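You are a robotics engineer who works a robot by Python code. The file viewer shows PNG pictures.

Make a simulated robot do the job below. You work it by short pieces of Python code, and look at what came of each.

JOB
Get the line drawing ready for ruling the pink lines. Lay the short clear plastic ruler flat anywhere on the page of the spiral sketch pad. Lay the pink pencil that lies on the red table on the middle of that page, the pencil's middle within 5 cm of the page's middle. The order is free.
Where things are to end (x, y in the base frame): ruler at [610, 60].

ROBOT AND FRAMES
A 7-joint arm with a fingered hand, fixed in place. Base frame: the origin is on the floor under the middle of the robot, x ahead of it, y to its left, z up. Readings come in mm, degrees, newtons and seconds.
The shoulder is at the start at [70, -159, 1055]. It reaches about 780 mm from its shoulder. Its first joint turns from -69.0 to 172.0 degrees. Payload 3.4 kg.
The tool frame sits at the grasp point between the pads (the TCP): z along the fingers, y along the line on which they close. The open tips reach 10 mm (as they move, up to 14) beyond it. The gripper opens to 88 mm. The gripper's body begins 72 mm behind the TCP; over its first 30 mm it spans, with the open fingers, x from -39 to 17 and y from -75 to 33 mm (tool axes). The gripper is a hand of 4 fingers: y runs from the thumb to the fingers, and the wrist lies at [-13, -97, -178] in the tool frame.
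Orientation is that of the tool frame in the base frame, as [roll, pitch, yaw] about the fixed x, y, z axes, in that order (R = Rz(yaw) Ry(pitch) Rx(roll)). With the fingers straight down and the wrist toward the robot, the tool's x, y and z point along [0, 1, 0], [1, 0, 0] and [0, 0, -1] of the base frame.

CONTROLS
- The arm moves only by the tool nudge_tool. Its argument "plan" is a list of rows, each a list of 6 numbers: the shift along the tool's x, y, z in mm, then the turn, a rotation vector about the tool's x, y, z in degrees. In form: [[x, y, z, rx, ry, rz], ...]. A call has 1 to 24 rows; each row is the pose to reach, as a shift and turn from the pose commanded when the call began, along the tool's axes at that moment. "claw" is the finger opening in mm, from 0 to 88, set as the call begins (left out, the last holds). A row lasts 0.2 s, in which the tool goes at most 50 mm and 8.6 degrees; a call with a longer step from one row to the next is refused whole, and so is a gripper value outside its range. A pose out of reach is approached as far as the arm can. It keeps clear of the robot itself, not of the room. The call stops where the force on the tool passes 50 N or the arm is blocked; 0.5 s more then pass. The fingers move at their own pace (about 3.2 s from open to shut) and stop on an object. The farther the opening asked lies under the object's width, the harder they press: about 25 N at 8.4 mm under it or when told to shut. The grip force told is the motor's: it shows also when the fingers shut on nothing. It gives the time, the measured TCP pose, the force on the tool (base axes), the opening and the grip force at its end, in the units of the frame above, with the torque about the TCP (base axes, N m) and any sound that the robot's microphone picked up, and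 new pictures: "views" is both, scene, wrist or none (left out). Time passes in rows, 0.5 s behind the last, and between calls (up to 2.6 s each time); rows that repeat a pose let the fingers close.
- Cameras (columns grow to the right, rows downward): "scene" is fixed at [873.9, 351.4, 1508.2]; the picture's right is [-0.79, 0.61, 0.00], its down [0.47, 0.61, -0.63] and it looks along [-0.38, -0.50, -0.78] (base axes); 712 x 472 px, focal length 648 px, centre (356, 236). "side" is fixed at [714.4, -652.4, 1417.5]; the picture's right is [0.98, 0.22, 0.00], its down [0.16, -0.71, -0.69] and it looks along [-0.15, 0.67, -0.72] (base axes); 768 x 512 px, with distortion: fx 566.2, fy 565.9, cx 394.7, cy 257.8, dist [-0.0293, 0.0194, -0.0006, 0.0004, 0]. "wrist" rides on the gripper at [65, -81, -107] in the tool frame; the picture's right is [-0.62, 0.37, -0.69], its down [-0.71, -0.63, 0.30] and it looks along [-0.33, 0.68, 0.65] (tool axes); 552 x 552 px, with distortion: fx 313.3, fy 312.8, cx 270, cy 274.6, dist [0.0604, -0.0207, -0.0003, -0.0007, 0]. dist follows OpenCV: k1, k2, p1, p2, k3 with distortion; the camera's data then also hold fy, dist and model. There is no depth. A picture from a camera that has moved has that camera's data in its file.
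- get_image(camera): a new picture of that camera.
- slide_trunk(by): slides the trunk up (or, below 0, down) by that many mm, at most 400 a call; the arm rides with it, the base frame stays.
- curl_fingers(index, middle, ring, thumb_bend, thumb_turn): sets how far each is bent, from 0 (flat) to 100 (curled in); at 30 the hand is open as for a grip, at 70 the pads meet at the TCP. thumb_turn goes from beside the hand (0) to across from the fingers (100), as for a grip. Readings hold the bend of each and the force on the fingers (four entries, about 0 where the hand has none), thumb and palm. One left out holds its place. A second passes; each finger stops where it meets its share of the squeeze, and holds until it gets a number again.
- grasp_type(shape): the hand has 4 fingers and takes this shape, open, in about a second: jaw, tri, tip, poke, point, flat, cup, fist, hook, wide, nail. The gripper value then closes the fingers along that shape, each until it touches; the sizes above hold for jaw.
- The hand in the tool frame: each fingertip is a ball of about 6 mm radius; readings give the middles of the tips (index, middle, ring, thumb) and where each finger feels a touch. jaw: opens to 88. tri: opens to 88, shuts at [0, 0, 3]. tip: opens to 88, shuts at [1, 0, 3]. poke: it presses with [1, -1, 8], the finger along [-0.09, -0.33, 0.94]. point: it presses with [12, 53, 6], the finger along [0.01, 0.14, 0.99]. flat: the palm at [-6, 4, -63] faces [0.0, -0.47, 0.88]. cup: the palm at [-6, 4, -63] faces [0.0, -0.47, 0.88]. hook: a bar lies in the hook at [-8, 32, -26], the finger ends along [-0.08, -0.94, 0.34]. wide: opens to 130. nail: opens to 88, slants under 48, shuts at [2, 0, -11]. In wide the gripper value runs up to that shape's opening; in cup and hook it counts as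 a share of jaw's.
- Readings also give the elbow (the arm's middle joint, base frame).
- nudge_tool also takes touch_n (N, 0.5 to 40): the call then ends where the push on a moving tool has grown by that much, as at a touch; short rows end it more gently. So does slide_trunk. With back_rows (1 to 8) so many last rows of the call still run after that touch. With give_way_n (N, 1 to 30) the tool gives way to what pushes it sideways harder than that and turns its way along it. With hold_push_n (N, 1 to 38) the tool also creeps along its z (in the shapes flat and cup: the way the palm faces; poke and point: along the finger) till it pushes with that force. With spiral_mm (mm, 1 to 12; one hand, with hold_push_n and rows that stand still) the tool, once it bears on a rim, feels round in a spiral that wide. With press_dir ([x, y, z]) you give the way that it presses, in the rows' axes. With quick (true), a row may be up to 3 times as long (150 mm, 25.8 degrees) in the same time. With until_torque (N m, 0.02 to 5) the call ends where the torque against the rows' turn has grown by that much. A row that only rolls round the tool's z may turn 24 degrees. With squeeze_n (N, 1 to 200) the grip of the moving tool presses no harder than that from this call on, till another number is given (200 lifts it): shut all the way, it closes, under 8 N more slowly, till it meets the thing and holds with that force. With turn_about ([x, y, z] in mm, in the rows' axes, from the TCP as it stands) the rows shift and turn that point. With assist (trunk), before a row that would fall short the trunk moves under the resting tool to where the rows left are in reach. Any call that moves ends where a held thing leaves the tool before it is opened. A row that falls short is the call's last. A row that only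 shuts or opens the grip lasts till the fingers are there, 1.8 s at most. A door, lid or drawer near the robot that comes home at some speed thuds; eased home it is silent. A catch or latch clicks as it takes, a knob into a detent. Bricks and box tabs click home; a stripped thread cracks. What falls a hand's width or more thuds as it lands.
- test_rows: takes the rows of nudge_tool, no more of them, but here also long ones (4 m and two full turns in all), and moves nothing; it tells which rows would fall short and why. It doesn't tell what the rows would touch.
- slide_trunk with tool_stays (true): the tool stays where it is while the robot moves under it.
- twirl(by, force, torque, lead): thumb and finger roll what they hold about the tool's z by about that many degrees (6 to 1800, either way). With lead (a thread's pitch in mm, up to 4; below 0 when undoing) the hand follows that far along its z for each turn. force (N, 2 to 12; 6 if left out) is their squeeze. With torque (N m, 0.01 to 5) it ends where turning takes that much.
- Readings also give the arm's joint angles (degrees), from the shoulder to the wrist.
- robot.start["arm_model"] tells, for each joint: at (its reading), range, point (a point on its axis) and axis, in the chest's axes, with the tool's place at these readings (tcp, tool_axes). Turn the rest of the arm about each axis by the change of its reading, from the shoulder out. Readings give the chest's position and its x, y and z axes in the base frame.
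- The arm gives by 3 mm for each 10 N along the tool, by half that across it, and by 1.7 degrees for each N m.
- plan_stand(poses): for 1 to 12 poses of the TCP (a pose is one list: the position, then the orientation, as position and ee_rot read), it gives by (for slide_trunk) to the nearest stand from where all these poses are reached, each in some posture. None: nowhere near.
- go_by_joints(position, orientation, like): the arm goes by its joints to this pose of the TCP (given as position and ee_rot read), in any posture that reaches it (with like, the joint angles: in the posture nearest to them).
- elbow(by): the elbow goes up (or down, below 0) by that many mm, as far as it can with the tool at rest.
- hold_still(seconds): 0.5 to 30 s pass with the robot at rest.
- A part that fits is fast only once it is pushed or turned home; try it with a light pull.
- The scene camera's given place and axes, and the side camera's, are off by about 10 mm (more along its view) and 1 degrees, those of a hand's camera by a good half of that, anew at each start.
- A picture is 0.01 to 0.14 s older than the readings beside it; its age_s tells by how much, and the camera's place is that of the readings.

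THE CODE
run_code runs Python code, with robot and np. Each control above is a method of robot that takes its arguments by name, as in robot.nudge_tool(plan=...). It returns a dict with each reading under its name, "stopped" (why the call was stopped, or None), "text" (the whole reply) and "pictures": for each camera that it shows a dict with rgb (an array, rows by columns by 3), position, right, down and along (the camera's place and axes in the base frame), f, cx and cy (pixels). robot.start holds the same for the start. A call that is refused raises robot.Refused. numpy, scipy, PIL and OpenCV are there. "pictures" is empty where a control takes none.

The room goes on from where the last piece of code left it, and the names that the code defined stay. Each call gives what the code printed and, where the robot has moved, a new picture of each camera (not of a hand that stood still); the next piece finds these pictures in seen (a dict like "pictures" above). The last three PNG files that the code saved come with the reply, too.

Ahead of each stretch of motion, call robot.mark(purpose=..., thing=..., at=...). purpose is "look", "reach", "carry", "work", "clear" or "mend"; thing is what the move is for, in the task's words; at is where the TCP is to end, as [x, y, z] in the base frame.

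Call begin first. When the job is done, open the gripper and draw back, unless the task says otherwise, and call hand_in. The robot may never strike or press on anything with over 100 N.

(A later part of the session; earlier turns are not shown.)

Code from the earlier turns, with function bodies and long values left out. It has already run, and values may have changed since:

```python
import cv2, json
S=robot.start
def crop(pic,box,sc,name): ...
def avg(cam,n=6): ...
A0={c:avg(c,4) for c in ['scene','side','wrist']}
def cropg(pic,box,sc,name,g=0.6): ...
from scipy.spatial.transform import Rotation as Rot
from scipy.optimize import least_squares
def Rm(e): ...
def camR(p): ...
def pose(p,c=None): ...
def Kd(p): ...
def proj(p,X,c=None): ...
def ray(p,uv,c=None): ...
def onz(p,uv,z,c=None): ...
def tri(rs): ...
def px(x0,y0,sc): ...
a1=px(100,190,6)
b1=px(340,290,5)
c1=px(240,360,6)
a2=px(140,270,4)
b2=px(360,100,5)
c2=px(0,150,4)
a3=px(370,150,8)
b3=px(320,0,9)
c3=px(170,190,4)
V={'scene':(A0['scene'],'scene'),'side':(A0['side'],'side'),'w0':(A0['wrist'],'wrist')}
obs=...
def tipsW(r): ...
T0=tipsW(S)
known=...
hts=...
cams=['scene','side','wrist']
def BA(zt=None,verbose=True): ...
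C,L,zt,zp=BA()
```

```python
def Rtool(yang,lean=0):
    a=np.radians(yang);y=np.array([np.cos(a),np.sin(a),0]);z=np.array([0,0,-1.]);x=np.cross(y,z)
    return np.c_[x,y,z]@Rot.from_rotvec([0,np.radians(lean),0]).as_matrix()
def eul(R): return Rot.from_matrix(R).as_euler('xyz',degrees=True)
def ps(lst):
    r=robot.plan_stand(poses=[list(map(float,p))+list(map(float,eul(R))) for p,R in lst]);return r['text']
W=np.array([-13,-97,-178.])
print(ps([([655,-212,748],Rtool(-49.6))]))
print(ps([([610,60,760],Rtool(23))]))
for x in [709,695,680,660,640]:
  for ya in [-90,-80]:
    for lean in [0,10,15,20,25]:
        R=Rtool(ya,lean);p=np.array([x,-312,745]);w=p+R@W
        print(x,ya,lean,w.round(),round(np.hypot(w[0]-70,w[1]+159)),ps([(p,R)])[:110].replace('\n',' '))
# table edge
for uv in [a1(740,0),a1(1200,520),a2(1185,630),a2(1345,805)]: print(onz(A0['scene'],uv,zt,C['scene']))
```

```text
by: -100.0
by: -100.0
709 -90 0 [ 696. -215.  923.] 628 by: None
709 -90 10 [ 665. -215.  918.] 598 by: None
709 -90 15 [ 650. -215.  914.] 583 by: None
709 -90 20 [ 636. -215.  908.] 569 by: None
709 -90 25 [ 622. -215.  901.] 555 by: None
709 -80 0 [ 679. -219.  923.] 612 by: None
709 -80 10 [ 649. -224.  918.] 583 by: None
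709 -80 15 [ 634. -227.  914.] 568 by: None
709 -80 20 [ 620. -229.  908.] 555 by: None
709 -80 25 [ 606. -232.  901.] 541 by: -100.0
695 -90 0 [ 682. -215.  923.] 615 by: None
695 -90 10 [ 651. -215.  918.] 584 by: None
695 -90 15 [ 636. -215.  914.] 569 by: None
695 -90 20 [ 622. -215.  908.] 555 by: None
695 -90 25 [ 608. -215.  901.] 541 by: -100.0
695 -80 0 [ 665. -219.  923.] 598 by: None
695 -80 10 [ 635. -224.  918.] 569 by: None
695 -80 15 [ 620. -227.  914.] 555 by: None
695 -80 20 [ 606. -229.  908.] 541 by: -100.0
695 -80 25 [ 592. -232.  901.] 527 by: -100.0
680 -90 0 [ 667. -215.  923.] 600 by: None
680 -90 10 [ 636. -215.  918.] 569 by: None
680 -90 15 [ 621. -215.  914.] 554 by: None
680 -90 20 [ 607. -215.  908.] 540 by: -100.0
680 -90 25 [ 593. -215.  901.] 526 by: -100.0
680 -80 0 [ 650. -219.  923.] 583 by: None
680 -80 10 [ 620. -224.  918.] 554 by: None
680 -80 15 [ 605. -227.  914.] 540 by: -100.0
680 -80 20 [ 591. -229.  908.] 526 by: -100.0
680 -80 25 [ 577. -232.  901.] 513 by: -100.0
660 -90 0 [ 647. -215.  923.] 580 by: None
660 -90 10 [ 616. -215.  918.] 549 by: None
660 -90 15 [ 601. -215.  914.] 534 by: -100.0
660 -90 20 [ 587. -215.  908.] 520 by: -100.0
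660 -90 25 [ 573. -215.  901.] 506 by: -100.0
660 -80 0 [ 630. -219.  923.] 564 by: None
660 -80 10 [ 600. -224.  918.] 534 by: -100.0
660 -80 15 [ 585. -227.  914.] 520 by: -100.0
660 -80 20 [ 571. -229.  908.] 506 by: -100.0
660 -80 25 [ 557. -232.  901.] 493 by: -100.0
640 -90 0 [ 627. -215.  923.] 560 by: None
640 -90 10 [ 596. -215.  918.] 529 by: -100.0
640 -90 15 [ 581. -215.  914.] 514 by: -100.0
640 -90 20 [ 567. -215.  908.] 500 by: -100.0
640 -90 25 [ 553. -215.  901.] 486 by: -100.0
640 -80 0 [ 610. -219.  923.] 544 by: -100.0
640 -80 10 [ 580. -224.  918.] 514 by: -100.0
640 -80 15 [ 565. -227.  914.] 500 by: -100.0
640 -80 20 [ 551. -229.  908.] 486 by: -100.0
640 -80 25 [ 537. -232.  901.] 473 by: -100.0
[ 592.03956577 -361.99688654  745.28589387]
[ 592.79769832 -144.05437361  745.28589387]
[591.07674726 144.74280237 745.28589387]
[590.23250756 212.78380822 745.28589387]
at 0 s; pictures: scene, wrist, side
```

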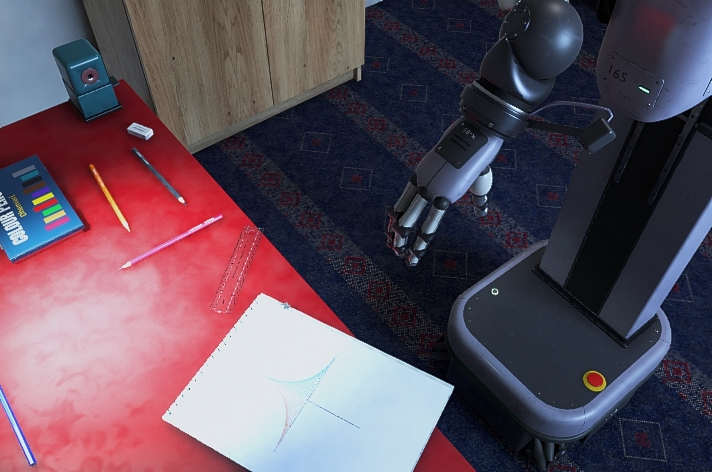

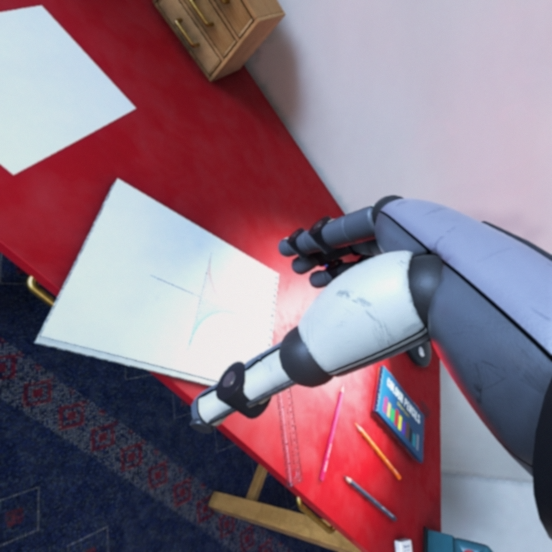

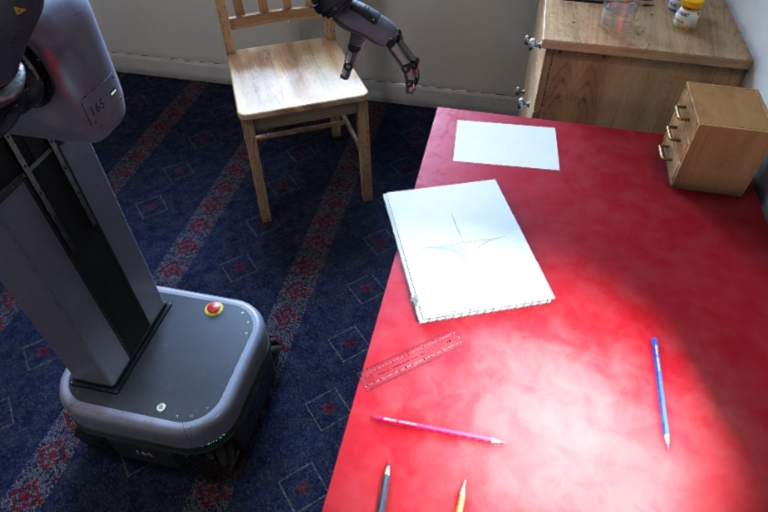

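```python
last=S
def show(r):
    global last
    last=r
    print({k:r[k] for k in ['stopped','t','position','ee_rot','wrist_force','grip_width','grasp_force','finger forces','fingertips','joint angles'] if k in r})
    ex=[l for l in r['text'].split('\n') if l.split(':')[0] not in S]
    if ex: print(ex)
    return r
def cur(): return np.array(last['position'],float),Rm(last['ee_rot'])
def rows_of(poses,base=None):
    p0,R0=base if base is not None else cur()
    return [list(map(float,np.r_[R0.T@(np.array(p)-p0),np.degrees(Rot.from_matrix(R0.T@R).as_rotvec())])) for p,R in poses]
from math import comb
def bez(ctrl,R1,vmax=40,wmax=7,rs=(0,1),nmin=3):
    p0,R0=cur();Pn=np.array([p0]+[np.array(c,float) for c in ctrl]);d=len(Pn)-1
    u=np.linspace(0,1,400);B=sum(comb(d,i)*(u**i*(1-u)**(d-i))[:,None]*Pn[i] for i in range(d+1))
    s=np.r_[0,np.cumsum(np.linalg.norm(np.diff(B,axis=0),axis=1))];s/=s[-1]
    rv=Rot.from_matrix(R0.T@R1).as_rotvec()
    for n in range(nmin,25):
        t=np.arange(n+1)/n;e=0.25*t+0.75*(3*t*t-2*t**3)
        pp=np.array([np.interp(e,s,B[:,i]) for i in range(3)]).T
        q=np.clip((e-rs[0])/(rs[1]-rs[0]),0,1)
        if np.linalg.norm(np.diff(pp,axis=0),axis=1).max()<=vmax and np.diff(q).max()*np.degrees(np.linalg.norm(rv))<=wmax: break
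    return [(pp[i],R0@Rot.from_rotvec(rv*q[i]).as_matrix()) for i in range(1,n+1)]
Rr=Rtool(-49.6)
robot.mark(purpose='reach',thing='short clear plastic ruler',at=[654,-213,748])
show(robot.slide_trunk(by=-120))
show(robot.grasp_type(shape='nail'))
path=bez([[620,-130,880],[654,-213,850],[654,-213,790]],Rr)
print(len(path),robot.test_rows(plan=rows_of(path))['text'])
```

```text
{'stopped': None, 't': 2.0, 'position': [545.4, 68.9, 892.1], 'ee_rot': [-179.9, -0.1, 89.9], 'wrist_force': [0.2, 0.5, 1.1], 'grip_width': 87.6, 'grasp_force': 0.1, 'finger forces': [0.0, 0.1, 0.1, 0.0, 0.0, 0.0], 'fingertips': [[5.1, 49.1, 2.8], [-8.6, 50.0, 2.7], [-22.7, 50.0, 0.0], [0.2, -49.9, 0.8]], 'joint angles': [140.6, 4.7, 49.8, 86.7, 109.7, 53.2, -109.6]}
{'stopped': None, 't': 2.9, 'position': [544.6, 69.7, 890.9], 'ee_rot': [-179.8, -0.1, 89.9], 'wrist_force': [0.3, 0.3, 0.4], 'grip_width': 83.0, 'grasp_force': 0.1, 'finger forces': [0.0, 0.0, 0.1, 0.0, 0.1, 0.0], 'fingertips': [[0.7, 48.9, 2.0], [-8.2, -2.9, -36.2], [-20.9, -5.9, -44.1], [0.2, -49.9, 0.8]], 'joint angles': [140.5, 4.7, 49.7, 86.7, 109.7, 53.1, -109.5]}
12 every row is in reach
fingertips at the last pose, as now bent (base frame): [[686.0, -250.0, 789.0], [646.0, -215.0, 827.0], [634.0, -221.0, 835.0], [622.0, -174.0, 790.0]]
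at 3 s; pictures: scene, wrist, side
```

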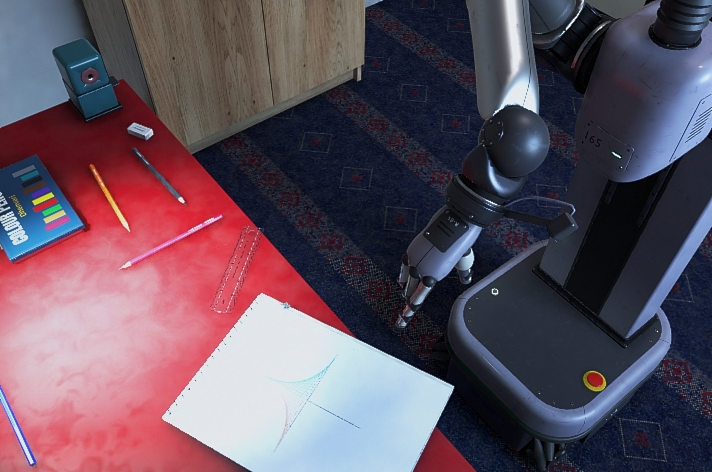

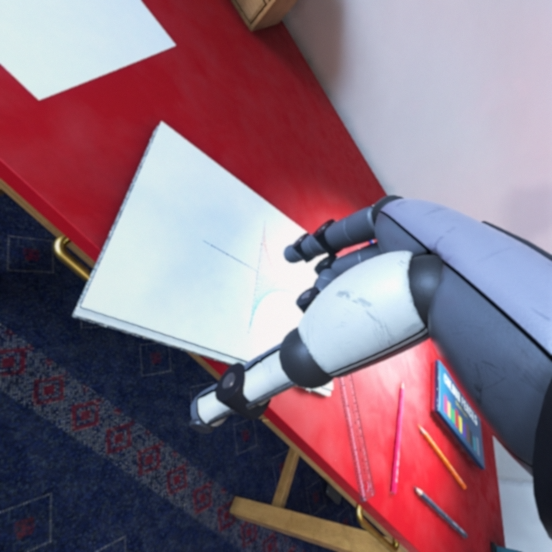

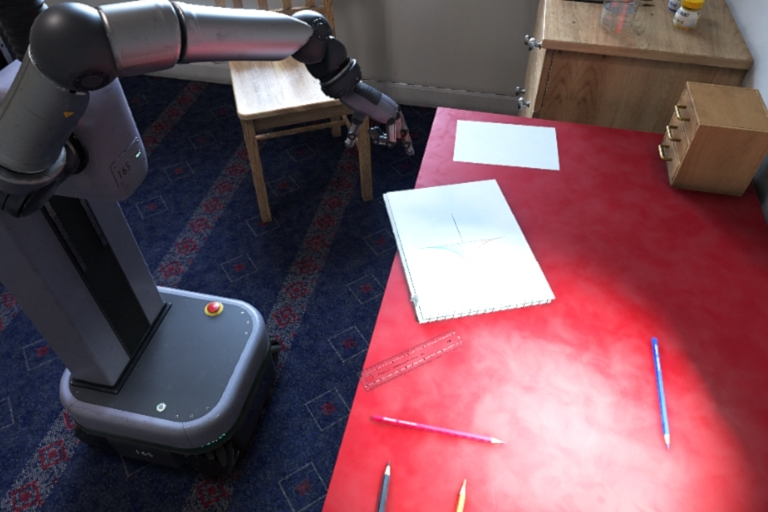

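```python
A1={c:avg(c,3) for c in ['scene','side','wrist']};S1=last
path=bez([[620,-130,880],[654,-213,840],[654,-213,778]],Rr)
show(robot.nudge_tool(plan=rows_of(path),claw=43))
A2={c:avg(c,4) for c in ['scene','side','wrist']}
r=robot.get_image(camera='wrist');print(r['text'])
S2=last
crop(A1['wrist'],(60,100,360,400),4,'a.png')
crop(A1['wrist'],(310,360,490,540),6,'b.png')
crop(A2['wrist'],(0,0,552,552),2,'c.png')
```

```text
{'stopped': None, 't': 6.0, 'position': [654.4, -212.2, 777.8], 'ee_rot': [179.8, -0.4, 40.7], 'wrist_force': [0.5, -0.1, 0.2], 'grip_width': 42.8, 'grasp_force': 0.0, 'finger forces': [0.0, 0.0, 0.0, 0.0, 0.0, 0.1], 'fingertips': [[0.1, 26.4, -11.0], [-8.2, -3.0, -40.7], [-21.2, -6.1, -47.6], [0.5, -27.4, -11.1]], 'joint angles': [122.5, 15.2, 26.5, 66.3, 104.2, 56.8, -90.7]}
["joints allow a turn about the tool's z of: [40.0, -60.0]"]
taken
at 6 s; pictures: scene, wrist, side, a.png, b.png, c.png
```

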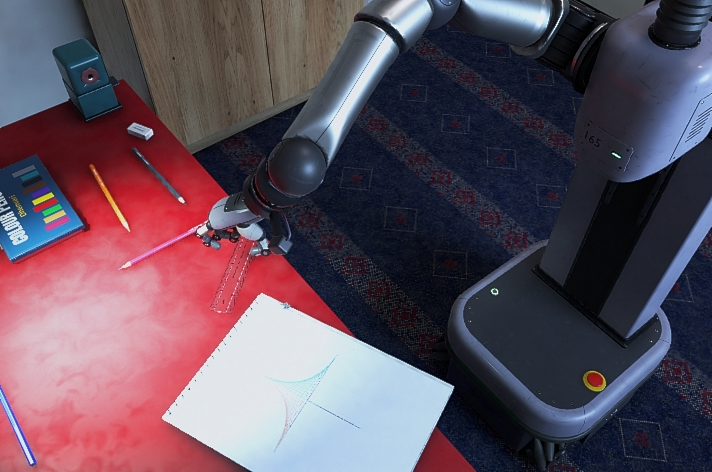

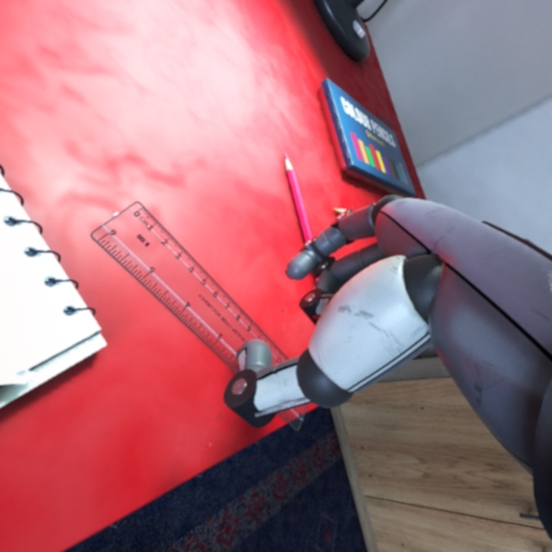

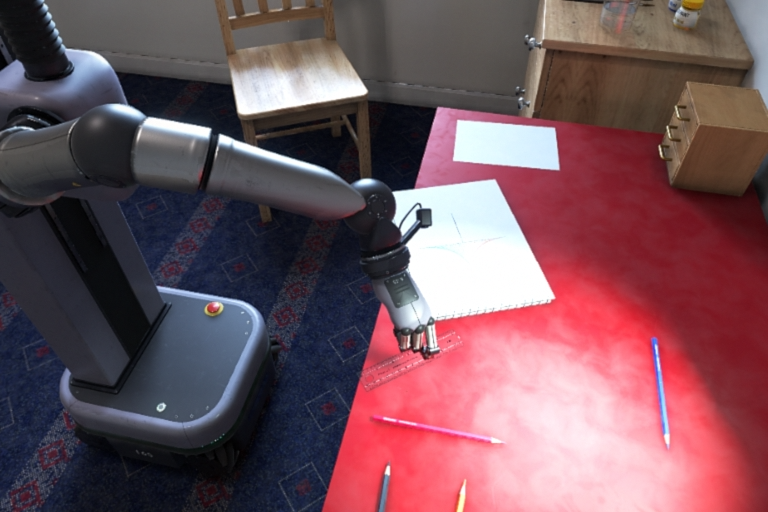

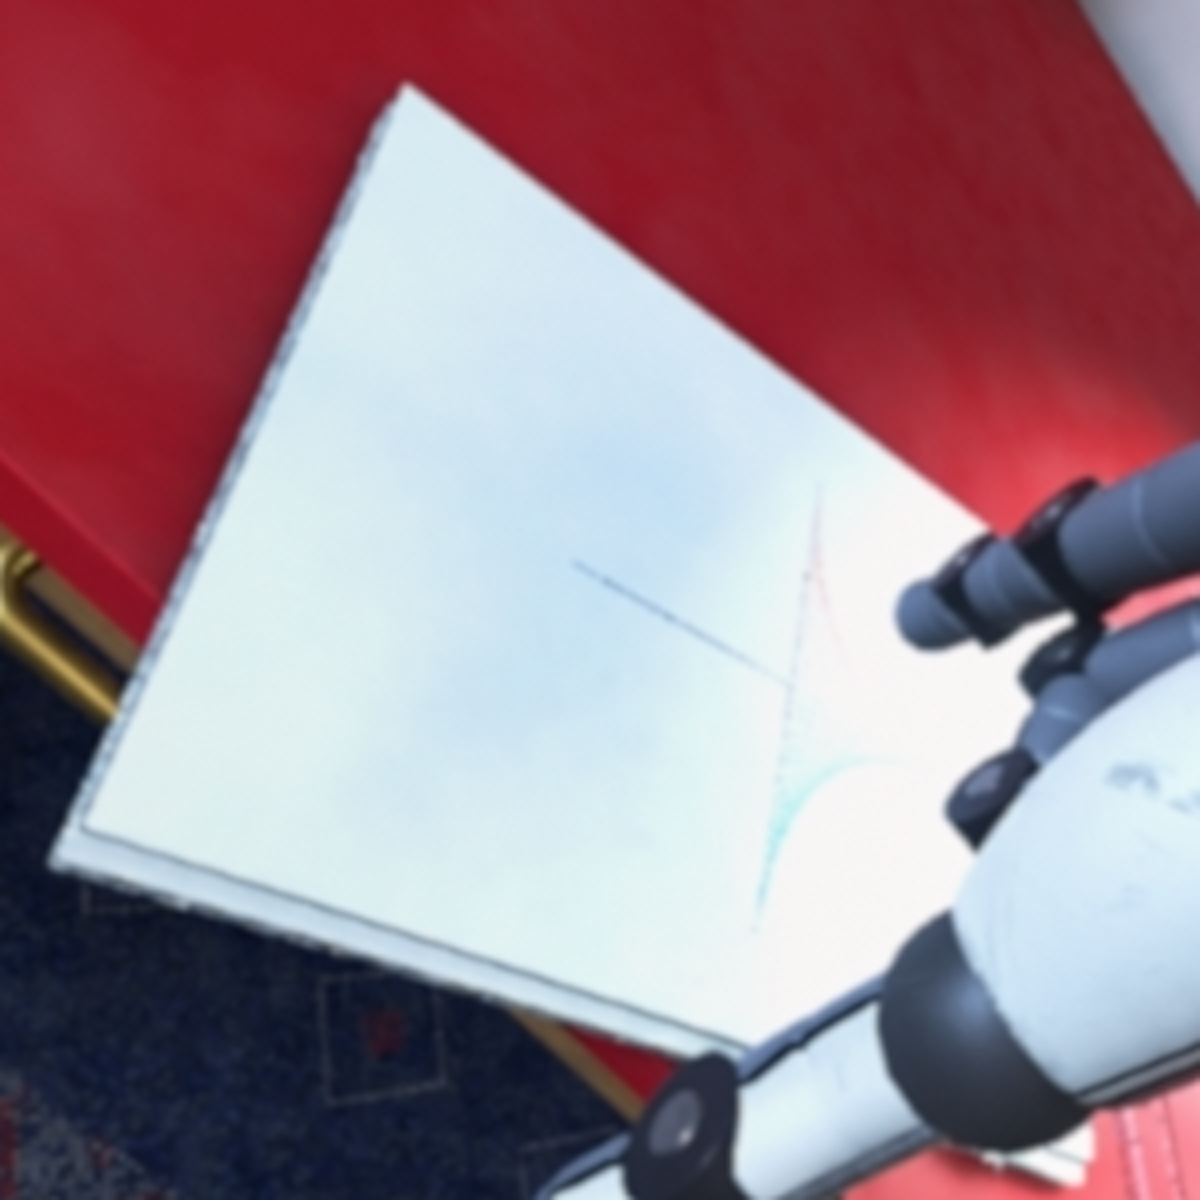

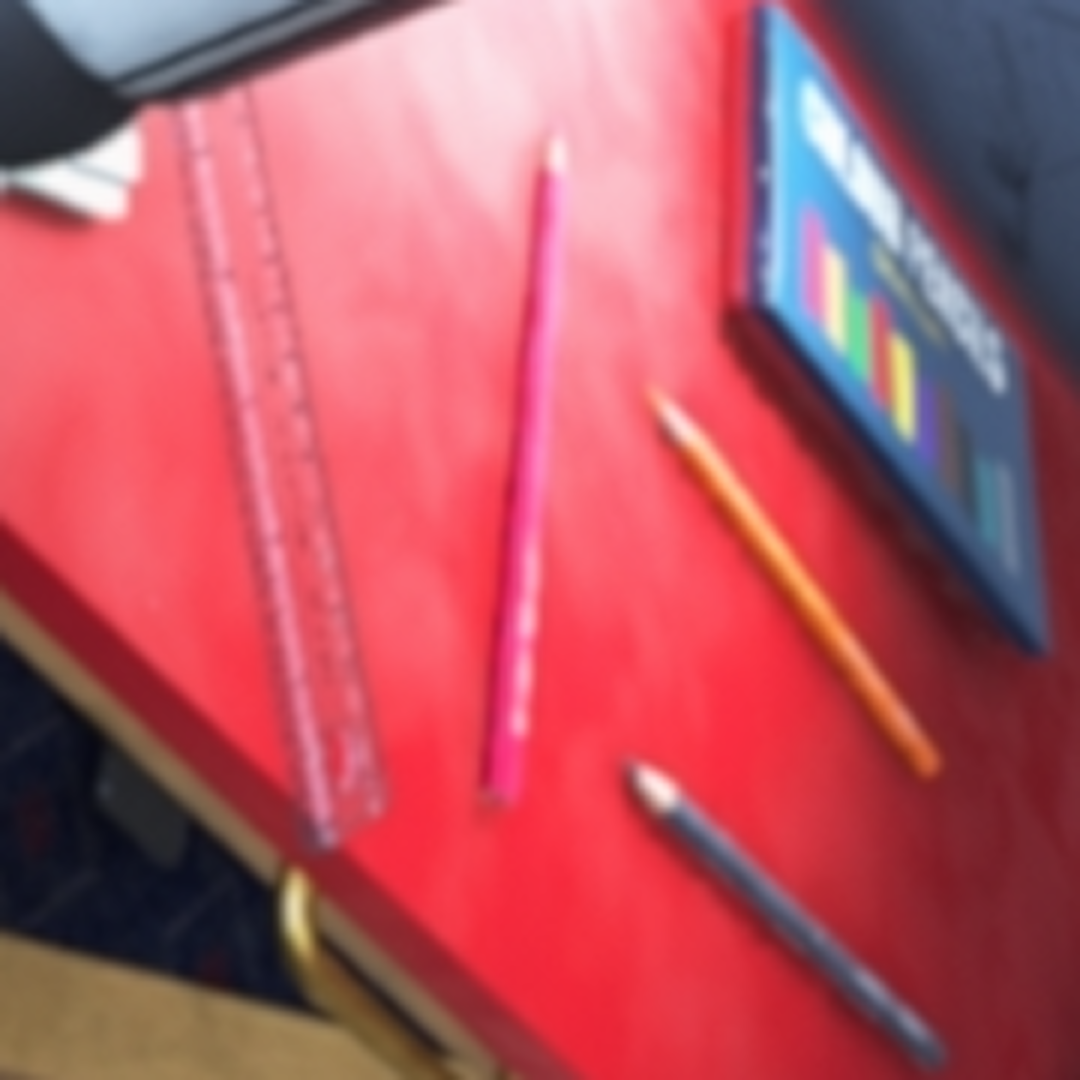

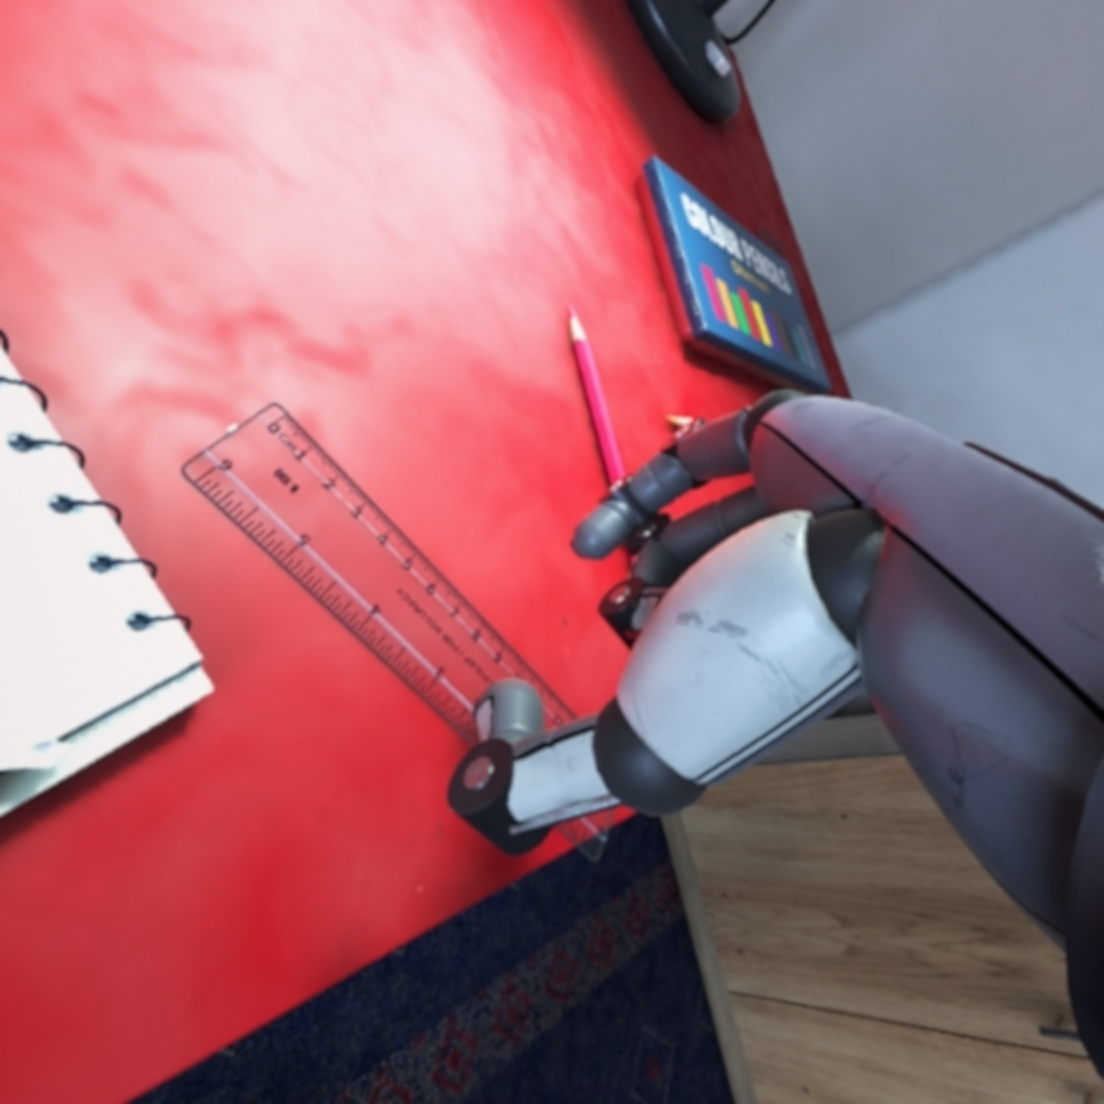

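```python
d1=px(60,100,4);d2=px(310,360,6);e1=px(0,0,2)
V['w1']=(A1['wrist'],'wrist');V['w2']=(A2['wrist'],'wrist')
for k,uv in {'k1':d1(407,81),'k3':d1(82,827),'dc':d1(791,686),'d1':d1(572,562),'d2':d1(820,481),'d3':d1(754,935),'ptip':d2(557,122),'pend':d2(501,800),'gtip':d2(622,762),'otip':d2(646,387),'r1':d2(390,812),'r2':d2(303,858)}.items(): obs[k]['w1']=uv
for k,uv in {'r4':e1(276,401),'r3':e1(178,468),'r2':e1(598,864),'ptip':e1(570,303),'otip':e1(662,416)}.items(): obs[k]['w2']=uv
T1=tipsW(S1);T2=tipsW(S2)
known+= [('w1',T1[0],d1(929,616),1),('w2',T2[0],e1(591,541),1.5),('w2',T2[3],e1(514,706),2)]
known=[k for k in known if not (k[0]=='w0' and k[3]==3)]
C,L,zt,zp=BA()
rc=np.mean([L[k] for k in ['r1','r2','r3','r4']],0);dv=L['r3']+L['r4']-L['r1']-L['r2']
print(rc,np.degrees(np.arctan2(dv[1],dv[0])),np.linalg.norm(dv)/2,np.linalg.norm(L['r3']-L['r4']))
cropg(A2['wrist'],(80,180,340,440),5,'a.png',0.8)
cropg(A2['scene'],(180,190,300,320),8,'b.png',0.7)
cropg(A2['side'],(350,290,480,400),8,'c.png',0.7)
```

```text
cost 29.82819682786907 zt [740.53195961 752.11109414] [1.22417469 1.17022384]
{'scene': array([-6.66, -4.59,  1.88,  0.54,  0.66,  0.47]), 'side': array([ -4.57,   0.46, -16.68,  -0.36,   1.23,   0.48]), 'wrist': array([-0.78,  8.71, -5.43, -0.54,  0.18, -0.01])}
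ptip [ 794.9 -319.4  744.2] [1.1 2.  1.3] [[0.3, 0.2], [0.2, 0.3], [-0.1, -1.2], [0.6, -0.1], [-0.1, 0.5]]
pend [ 620.2 -317.3  744.2] [0.9 1.7 1.3] [[-0.5, -0.1], [0.4, 0.1], [-0.9, -0.1], [-0.3, 0.6]]
otip [ 749.  -374.7  743.9] [1.  2.3 1.3] [[0.1, 0.2], [-0.6, -0.8], [0.1, 0.0], [1.1, 0.1]]
gtip [ 653.  -371.7  743.9] [0.9 1.9 1.3] [[-0.1, -0.1], [-0.0, -0.1], [-0.5, -1.1], [0.5, 0.5]]
r1 [ 602.2 -281.3  741.3] [0.8 1.5 1.3] [[0.2, -0.2], [-0.6, -0.1], [0.3, -0.5], [0.2, -0.1]]
r2 [ 582.  -255.1  741.6] [0.6 1.3 1.3] [[0.2, 0.2], [-0.1, 0.2], [-0.0, -0.0], [1.1, 0.3], [-0.5, -0.1]]
r3 [ 703.6 -153.2  741.4] [0.9 1.2 1.3] [[0.5, -0.2], [-1.0, 0.3], [-0.0, -0.4]]
r4 [ 724.5 -178.3  741.4] [0.9 1.3 1.3] [[0.0, -0.2], [-0.0, -0.3], [0.1, -0.1]]
dc [697.8  23.7 752.1] [1.2 1.1 1.2] [[0.0, 0.1], [0.2, -0.2], [-0.0, 0.0], [0.0, 0.3]]
d1 [669.   93.4 752.1] [1.3 1.  1.2] [[-0.1, 0.1], [-0.1, -0.2], [0.1, -0.0], [-0.1, 0.1]]
d2 [767.9  53.  752.2] [1.4 1.2 1.2] [[-0.1, 0.3], [-0.1, -0.1], [-0.0, -0.1], [0.0, 0.4]]
d3 [629.2  -4.9 752. ] [1.1 1.  1.2] [[-0.2, -0.2], [0.4, -0.5], [-0.9, 1.6], [0.4, -0.4]]
k1 [739.3 206.  752.1] [1.8 1.3 1.2] [[0.0, -0.0], [0.3, 0.0], [-0.3, 0.0]]
k2 [852.9 -68.8 752.1] [1.5 1.7 1.2] [[-0.1, -0.1], [0.1, -0.3], [-0.2, 0.3]]
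k3 [544.3 124.3 752.1] [1.2 0.8 1.2] [[0.2, -0.2], [0.7, -0.1], [-0.5, 0.2]]
s1 [651.8 259.7 740.9] [1.8 1.3 1.3] [[-0.1, 0.6], [-0.0, -0.2]]
s2 [862.9 274.1 741. ] [2.5 1.8 1.3] [[0.4, 0.3], [-0.4, 0.2]]
scene [-0.5 -0.6]
side [-0.4  0.1]
side [-0.3  0.9]
w0 [0.2 1.1]
w0 [ 1.  -0.7]
w0 [0.2 0.4]
w1 [-0.4  2.1]
w2 [ 0.6 -2.8]
w2 [-2.9 -3.1]
[ 653.07189571 -216.98400233  741.44794293] 40.03316468247508 159.27736564756935 32.657036721535874
at 6 s; pictures: a.png, b.png, c.png
```

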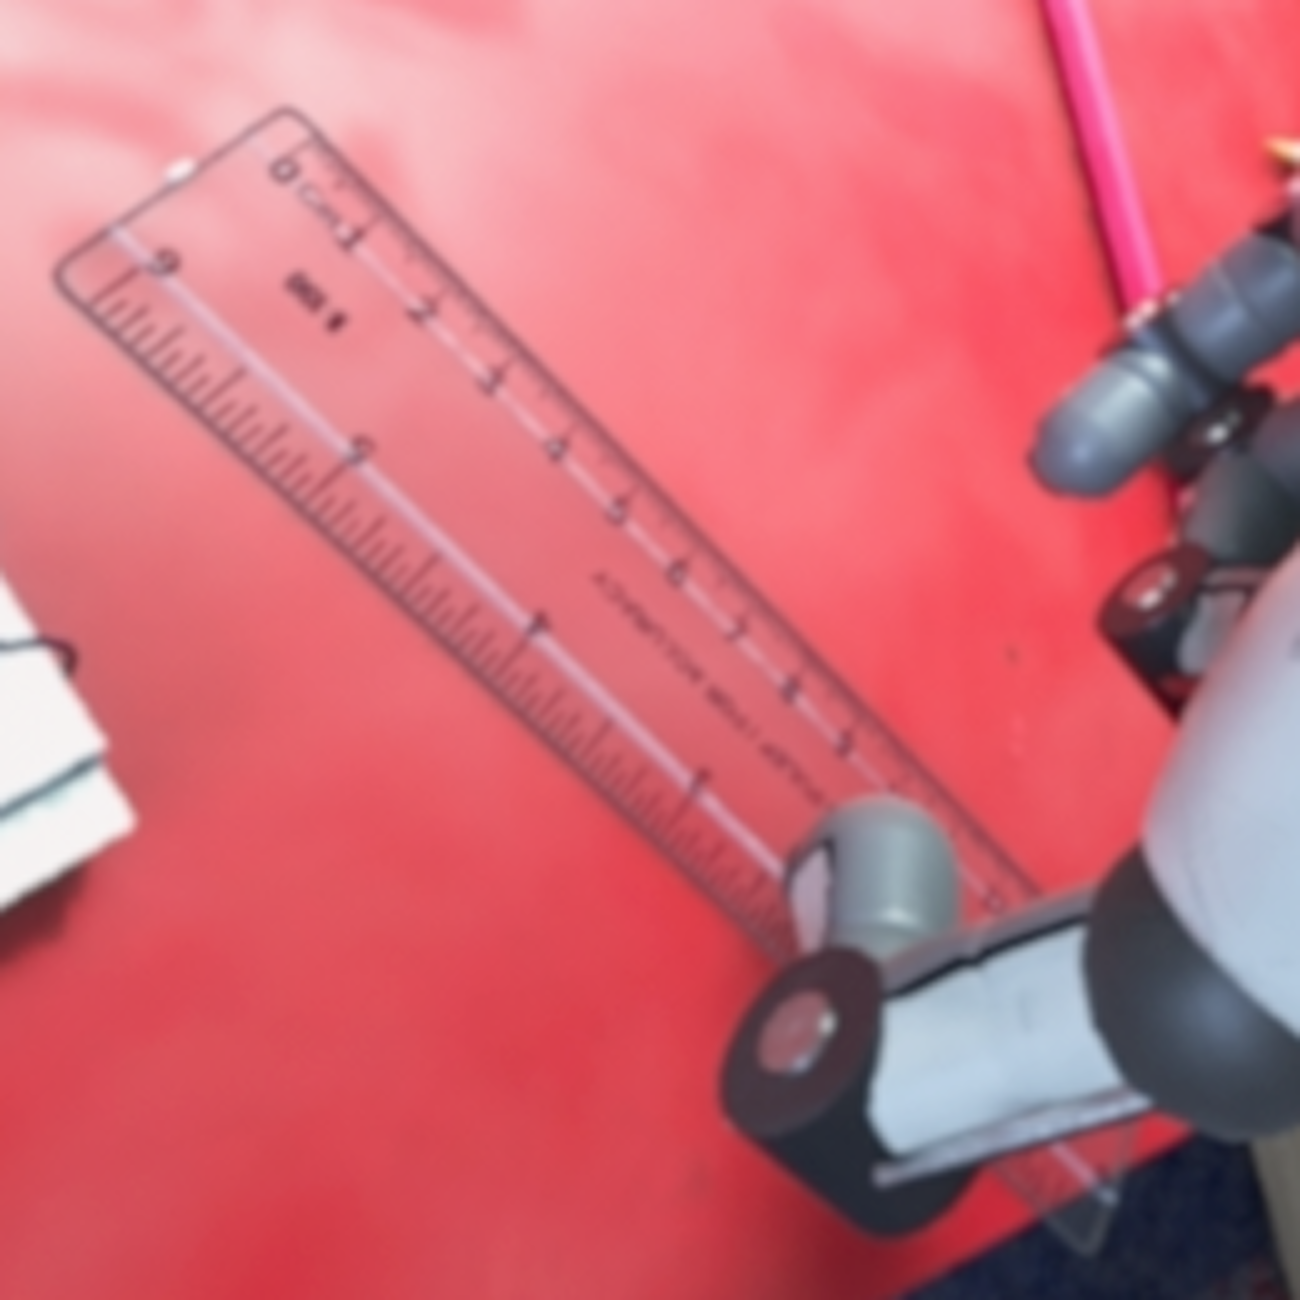

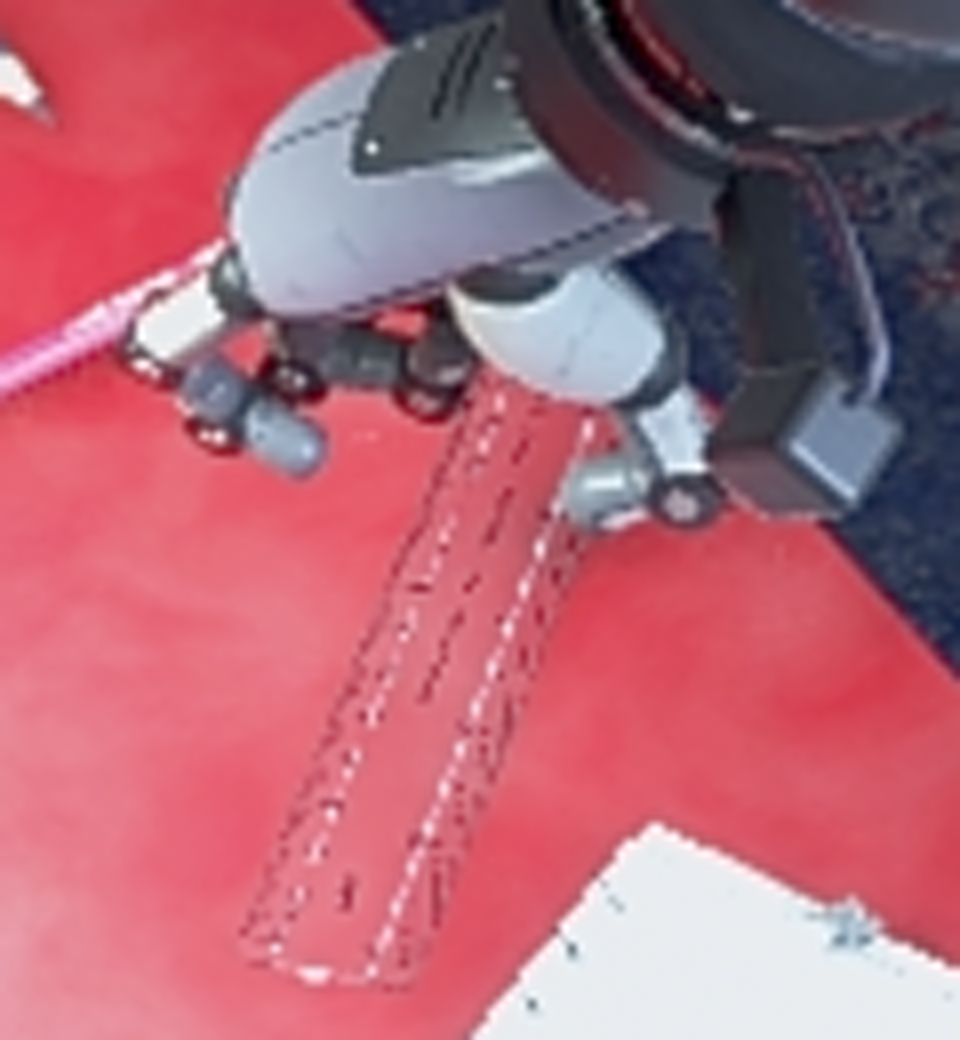

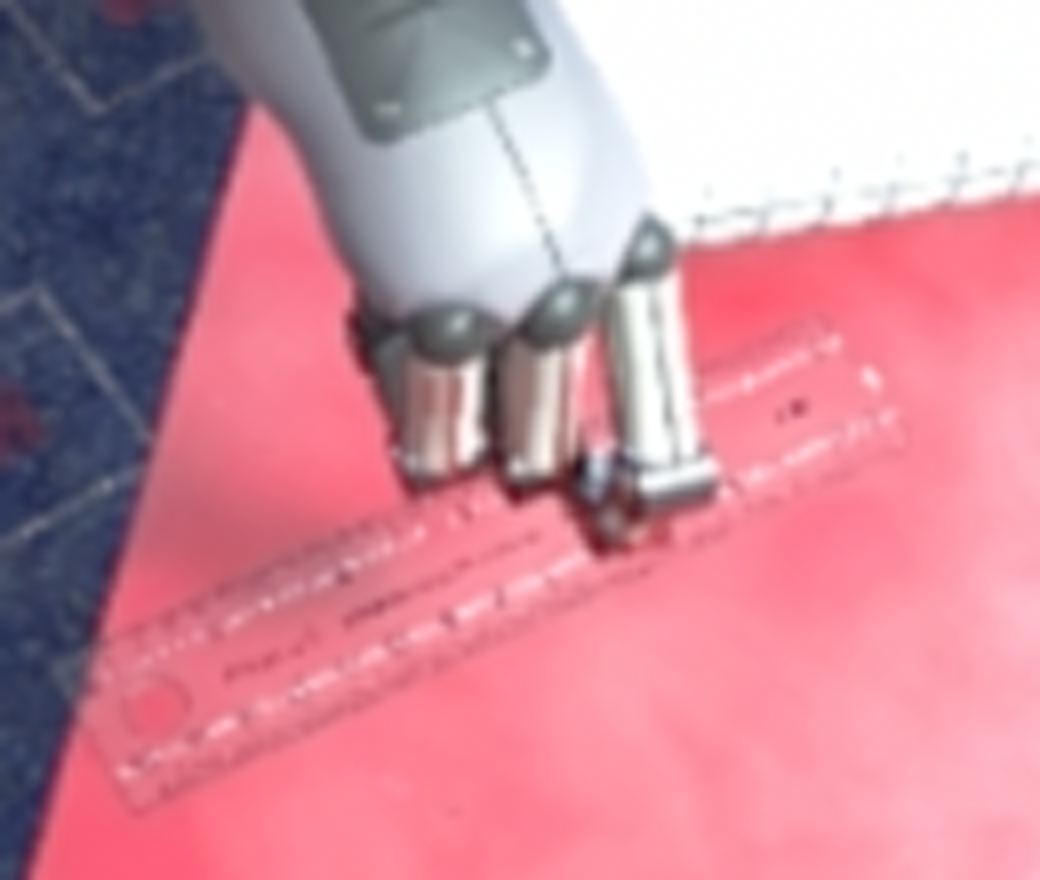

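```python
a4=px(180,190,8);e2=px(80,180,5)
V['sc2']=(A2['scene'],'scene')
print(proj(A2['scene'],T2[[0,3]],C['scene']),a4(302,452),a4(590,497))
known=[k for k in known if k[0]!='w2']
known+=[('sc2',T2[0],a4(302,452),1),('sc2',T2[3],a4(590,497),1),('w2',T2[0],e2(1082,446),1.5),('w2',T2[3],e2(884,866),2)]
obs['r4']['w2']=e2(286,101);obs['r3']['w2']=e2(46,271);obs['r2']['w2']=e2(1093,1259)
C,L,zt,zp=BA()
rc=np.mean([L[k] for k in ['r1','r2','r3','r4']],0);dv=L['r3']+L['r4']-L['r1']-L['r2']
print(rc,np.degrees(np.arctan2(dv[1],dv[0])),np.linalg.norm(dv)/2,np.linalg.norm(L['r3']-L['r4']))
u=dv/np.linalg.norm(dv);n=np.array([u[1],-u[0],0])
for q in [(88,313),(284,503),(470,673),(644,833),(770,953),(320,134),(715,555),(1040,895)]:
    X=onz(A2['wrist'],e2(*q),zt+1,C['wrist'])-rc;print(q,round(X@u,1),round(X@n,1))
```

```text
[[216.40758866 246.53588078]
 [252.68941644 252.53661738]] (217.3125, 246.0625) (253.3125, 251.6875)
cost 29.09015789939406 zt [739.82832545 751.54769907] [1.10463634 1.08007671]
{'scene': array([-6.66, -4.69,  1.46,  0.51,  0.63,  0.48]), 'side': array([ -4.51,   0.55, -17.9 ,  -0.39,   1.24,   0.47]), 'wrist': array([-0.8 ,  8.68, -5.07, -0.53,  0.18,  0.  ])}
ptip [ 795.5 -320.   743.5] [0.9 1.7 1.2] [[0.3, 0.1], [0.1, 0.4], [-0.0, -1.1], [0.6, -0.0], [-0.2, 0.4]]
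pend [ 620.6 -317.8  743.5] [0.9 1.5 1.2] [[-0.5, -0.2], [0.4, 0.1], [-0.9, -0.1], [-0.4, 0.6]]
otip [ 749.5 -375.4  743.2] [0.9 2.1 1.2] [[0.1, 0.1], [-0.5, -0.7], [0.1, 0.1], [0.9, 0.0]]
gtip [ 653.5 -372.3  743.2] [0.9 1.6 1.2] [[-0.0, -0.2], [0.0, -0.1], [-0.4, -1.1], [0.4, 0.5]]
r1 [ 602.6 -281.8  740.7] [0.8 1.4 1.2] [[0.2, -0.2], [-0.5, -0.1], [0.4, -0.5], [0.1, -0.1]]
r2 [ 582.3 -255.4  740.9] [0.6 1.1 1.1] [[0.3, 0.2], [-0.0, 0.1], [-0.1, 0.0], [1.0, 0.3], [-0.4, -0.1]]
r3 [ 704.  -153.6  740.7] [0.8 1.1 1.2] [[0.6, -0.3], [-1.1, 0.3], [-0.0, -0.4]]
r4 [ 725.1 -178.4  740.7] [0.8 1.2 1.2] [[0.1, 0.0], [0.0, -0.4], [0.1, -0.1]]
dc [698.3  23.6 751.6] [1.1 1.  1.1] [[0.0, 0.1], [0.2, -0.2], [-0.0, 0.0], [0.0, 0.3]]
d1 [669.4  93.4 751.6] [1.1 0.9 1.1] [[-0.1, 0.1], [-0.1, -0.2], [0.2, -0.0], [-0.1, 0.1]]
d2 [768.4  53.  751.6] [1.3 1.2 1.1] [[-0.1, 0.3], [-0.1, -0.1], [-0.0, -0.1], [-0.0, 0.4]]
d3 [629.6  -5.1 751.4] [1.  1.  1.1] [[-0.2, -0.2], [0.5, -0.5], [-0.8, 1.6], [0.4, -0.4]]
k1 [739.9 206.  751.6] [1.6 1.2 1.2] [[0.0, -0.0], [0.4, -0.0], [-0.3, 0.0]]
k2 [853.6 -69.  751.5] [1.3 1.6 1.2] [[-0.1, -0.1], [0.1, -0.3], [-0.2, 0.2]]
k3 [544.6 124.2 751.6] [1.1 0.8 1.2] [[0.3, -0.2], [0.8, -0.1], [-0.5, 0.2]]
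s1 [652.3 259.8 740.2] [1.6 1.3 1.2] [[-0.1, 0.7], [-0.0, -0.2]]
s2 [863.7 274.3 740.3] [2.3 1.8 1.2] [[0.4, 0.3], [-0.5, 0.2]]
scene [-0.3 -0.9]
side [-0.5 -0.1]
side [-0.4  0.7]
w0 [0.3 1.1]
w0 [ 1.2 -0.7]
w0 [0.4 0.4]
w1 [-0.3  2.1]
sc2 [-0.5  0.2]
sc2 [-0.3  0.6]
w2 [-0.  -1.3]
w2 [-2.5 -2.8]
[ 653.48197795 -217.29337207  740.7371127 ] 40.05249652508112 159.4805608626728 32.55583362954622
(88, 313) 74.7 -16.7
(284, 503) 51.1 -17.4
(470, 673) 26.7 -17.1
(644, 833) 1.2 -16.8
(770, 953) -19.3 -16.9
(320, 134) 75.4 16.3
(715, 555) 13.0 15.4
(1040, 895) -51.0 15.7
at 6 s; pictures: none, as the robot has not moved
```

```python
Rr=Rtool(-50)
pg=np.array([653.2,-217.1,0])-Rr@np.array([0.3,-0.5,0])
robot.mark(purpose='reach',thing='short clear plastic ruler',at=[float(pg[0]),float(pg[1]),735])
path=bez([[pg[0],pg[1],765],[pg[0],pg[1],742]],Rr,vmax=14)
show(robot.nudge_tool(plan=rows_of(path)))
A3={c:avg(c,3) for c in ['scene','wrist']}
cropg(A3['wrist'],(140,180,400,440),4,'a.png',0.8)
cropg(A3['scene'],(180,200,300,330),8,'b.png',0.7)
T=tipsW(last)[[0,3]]-rc;print(T@u,T@n,T[:,2])
```

```text
{'stopped': None, 't': 7.8, 'position': [653.2, -219.1, 741.3], 'ee_rot': [179.9, 0.3, 39.9], 'wrist_force': [0.8, -1.1, 0.2], 'grip_width': 42.8, 'grasp_force': 0.0, 'finger forces': [0.0, 0.0, 0.0, 0.1, 0.0, 0.0], 'fingertips': [[0.1, 26.4, -11.0], [-8.2, -3.0, -40.7], [-21.2, -6.1, -47.6], [0.5, -27.4, -11.1]], 'joint angles': [118.5, 14.8, 25.3, 65.8, 102.4, 54.5, -87.5]}
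["joints allow a turn about the tool's z of: [40.0, -60.0]"]
[-1.29629195 -0.75307652] [ 27.58252763 -26.21630361] [11.6082722  11.61227892]
at 8 s; pictures: scene, wrist, side, a.png, b.png
```

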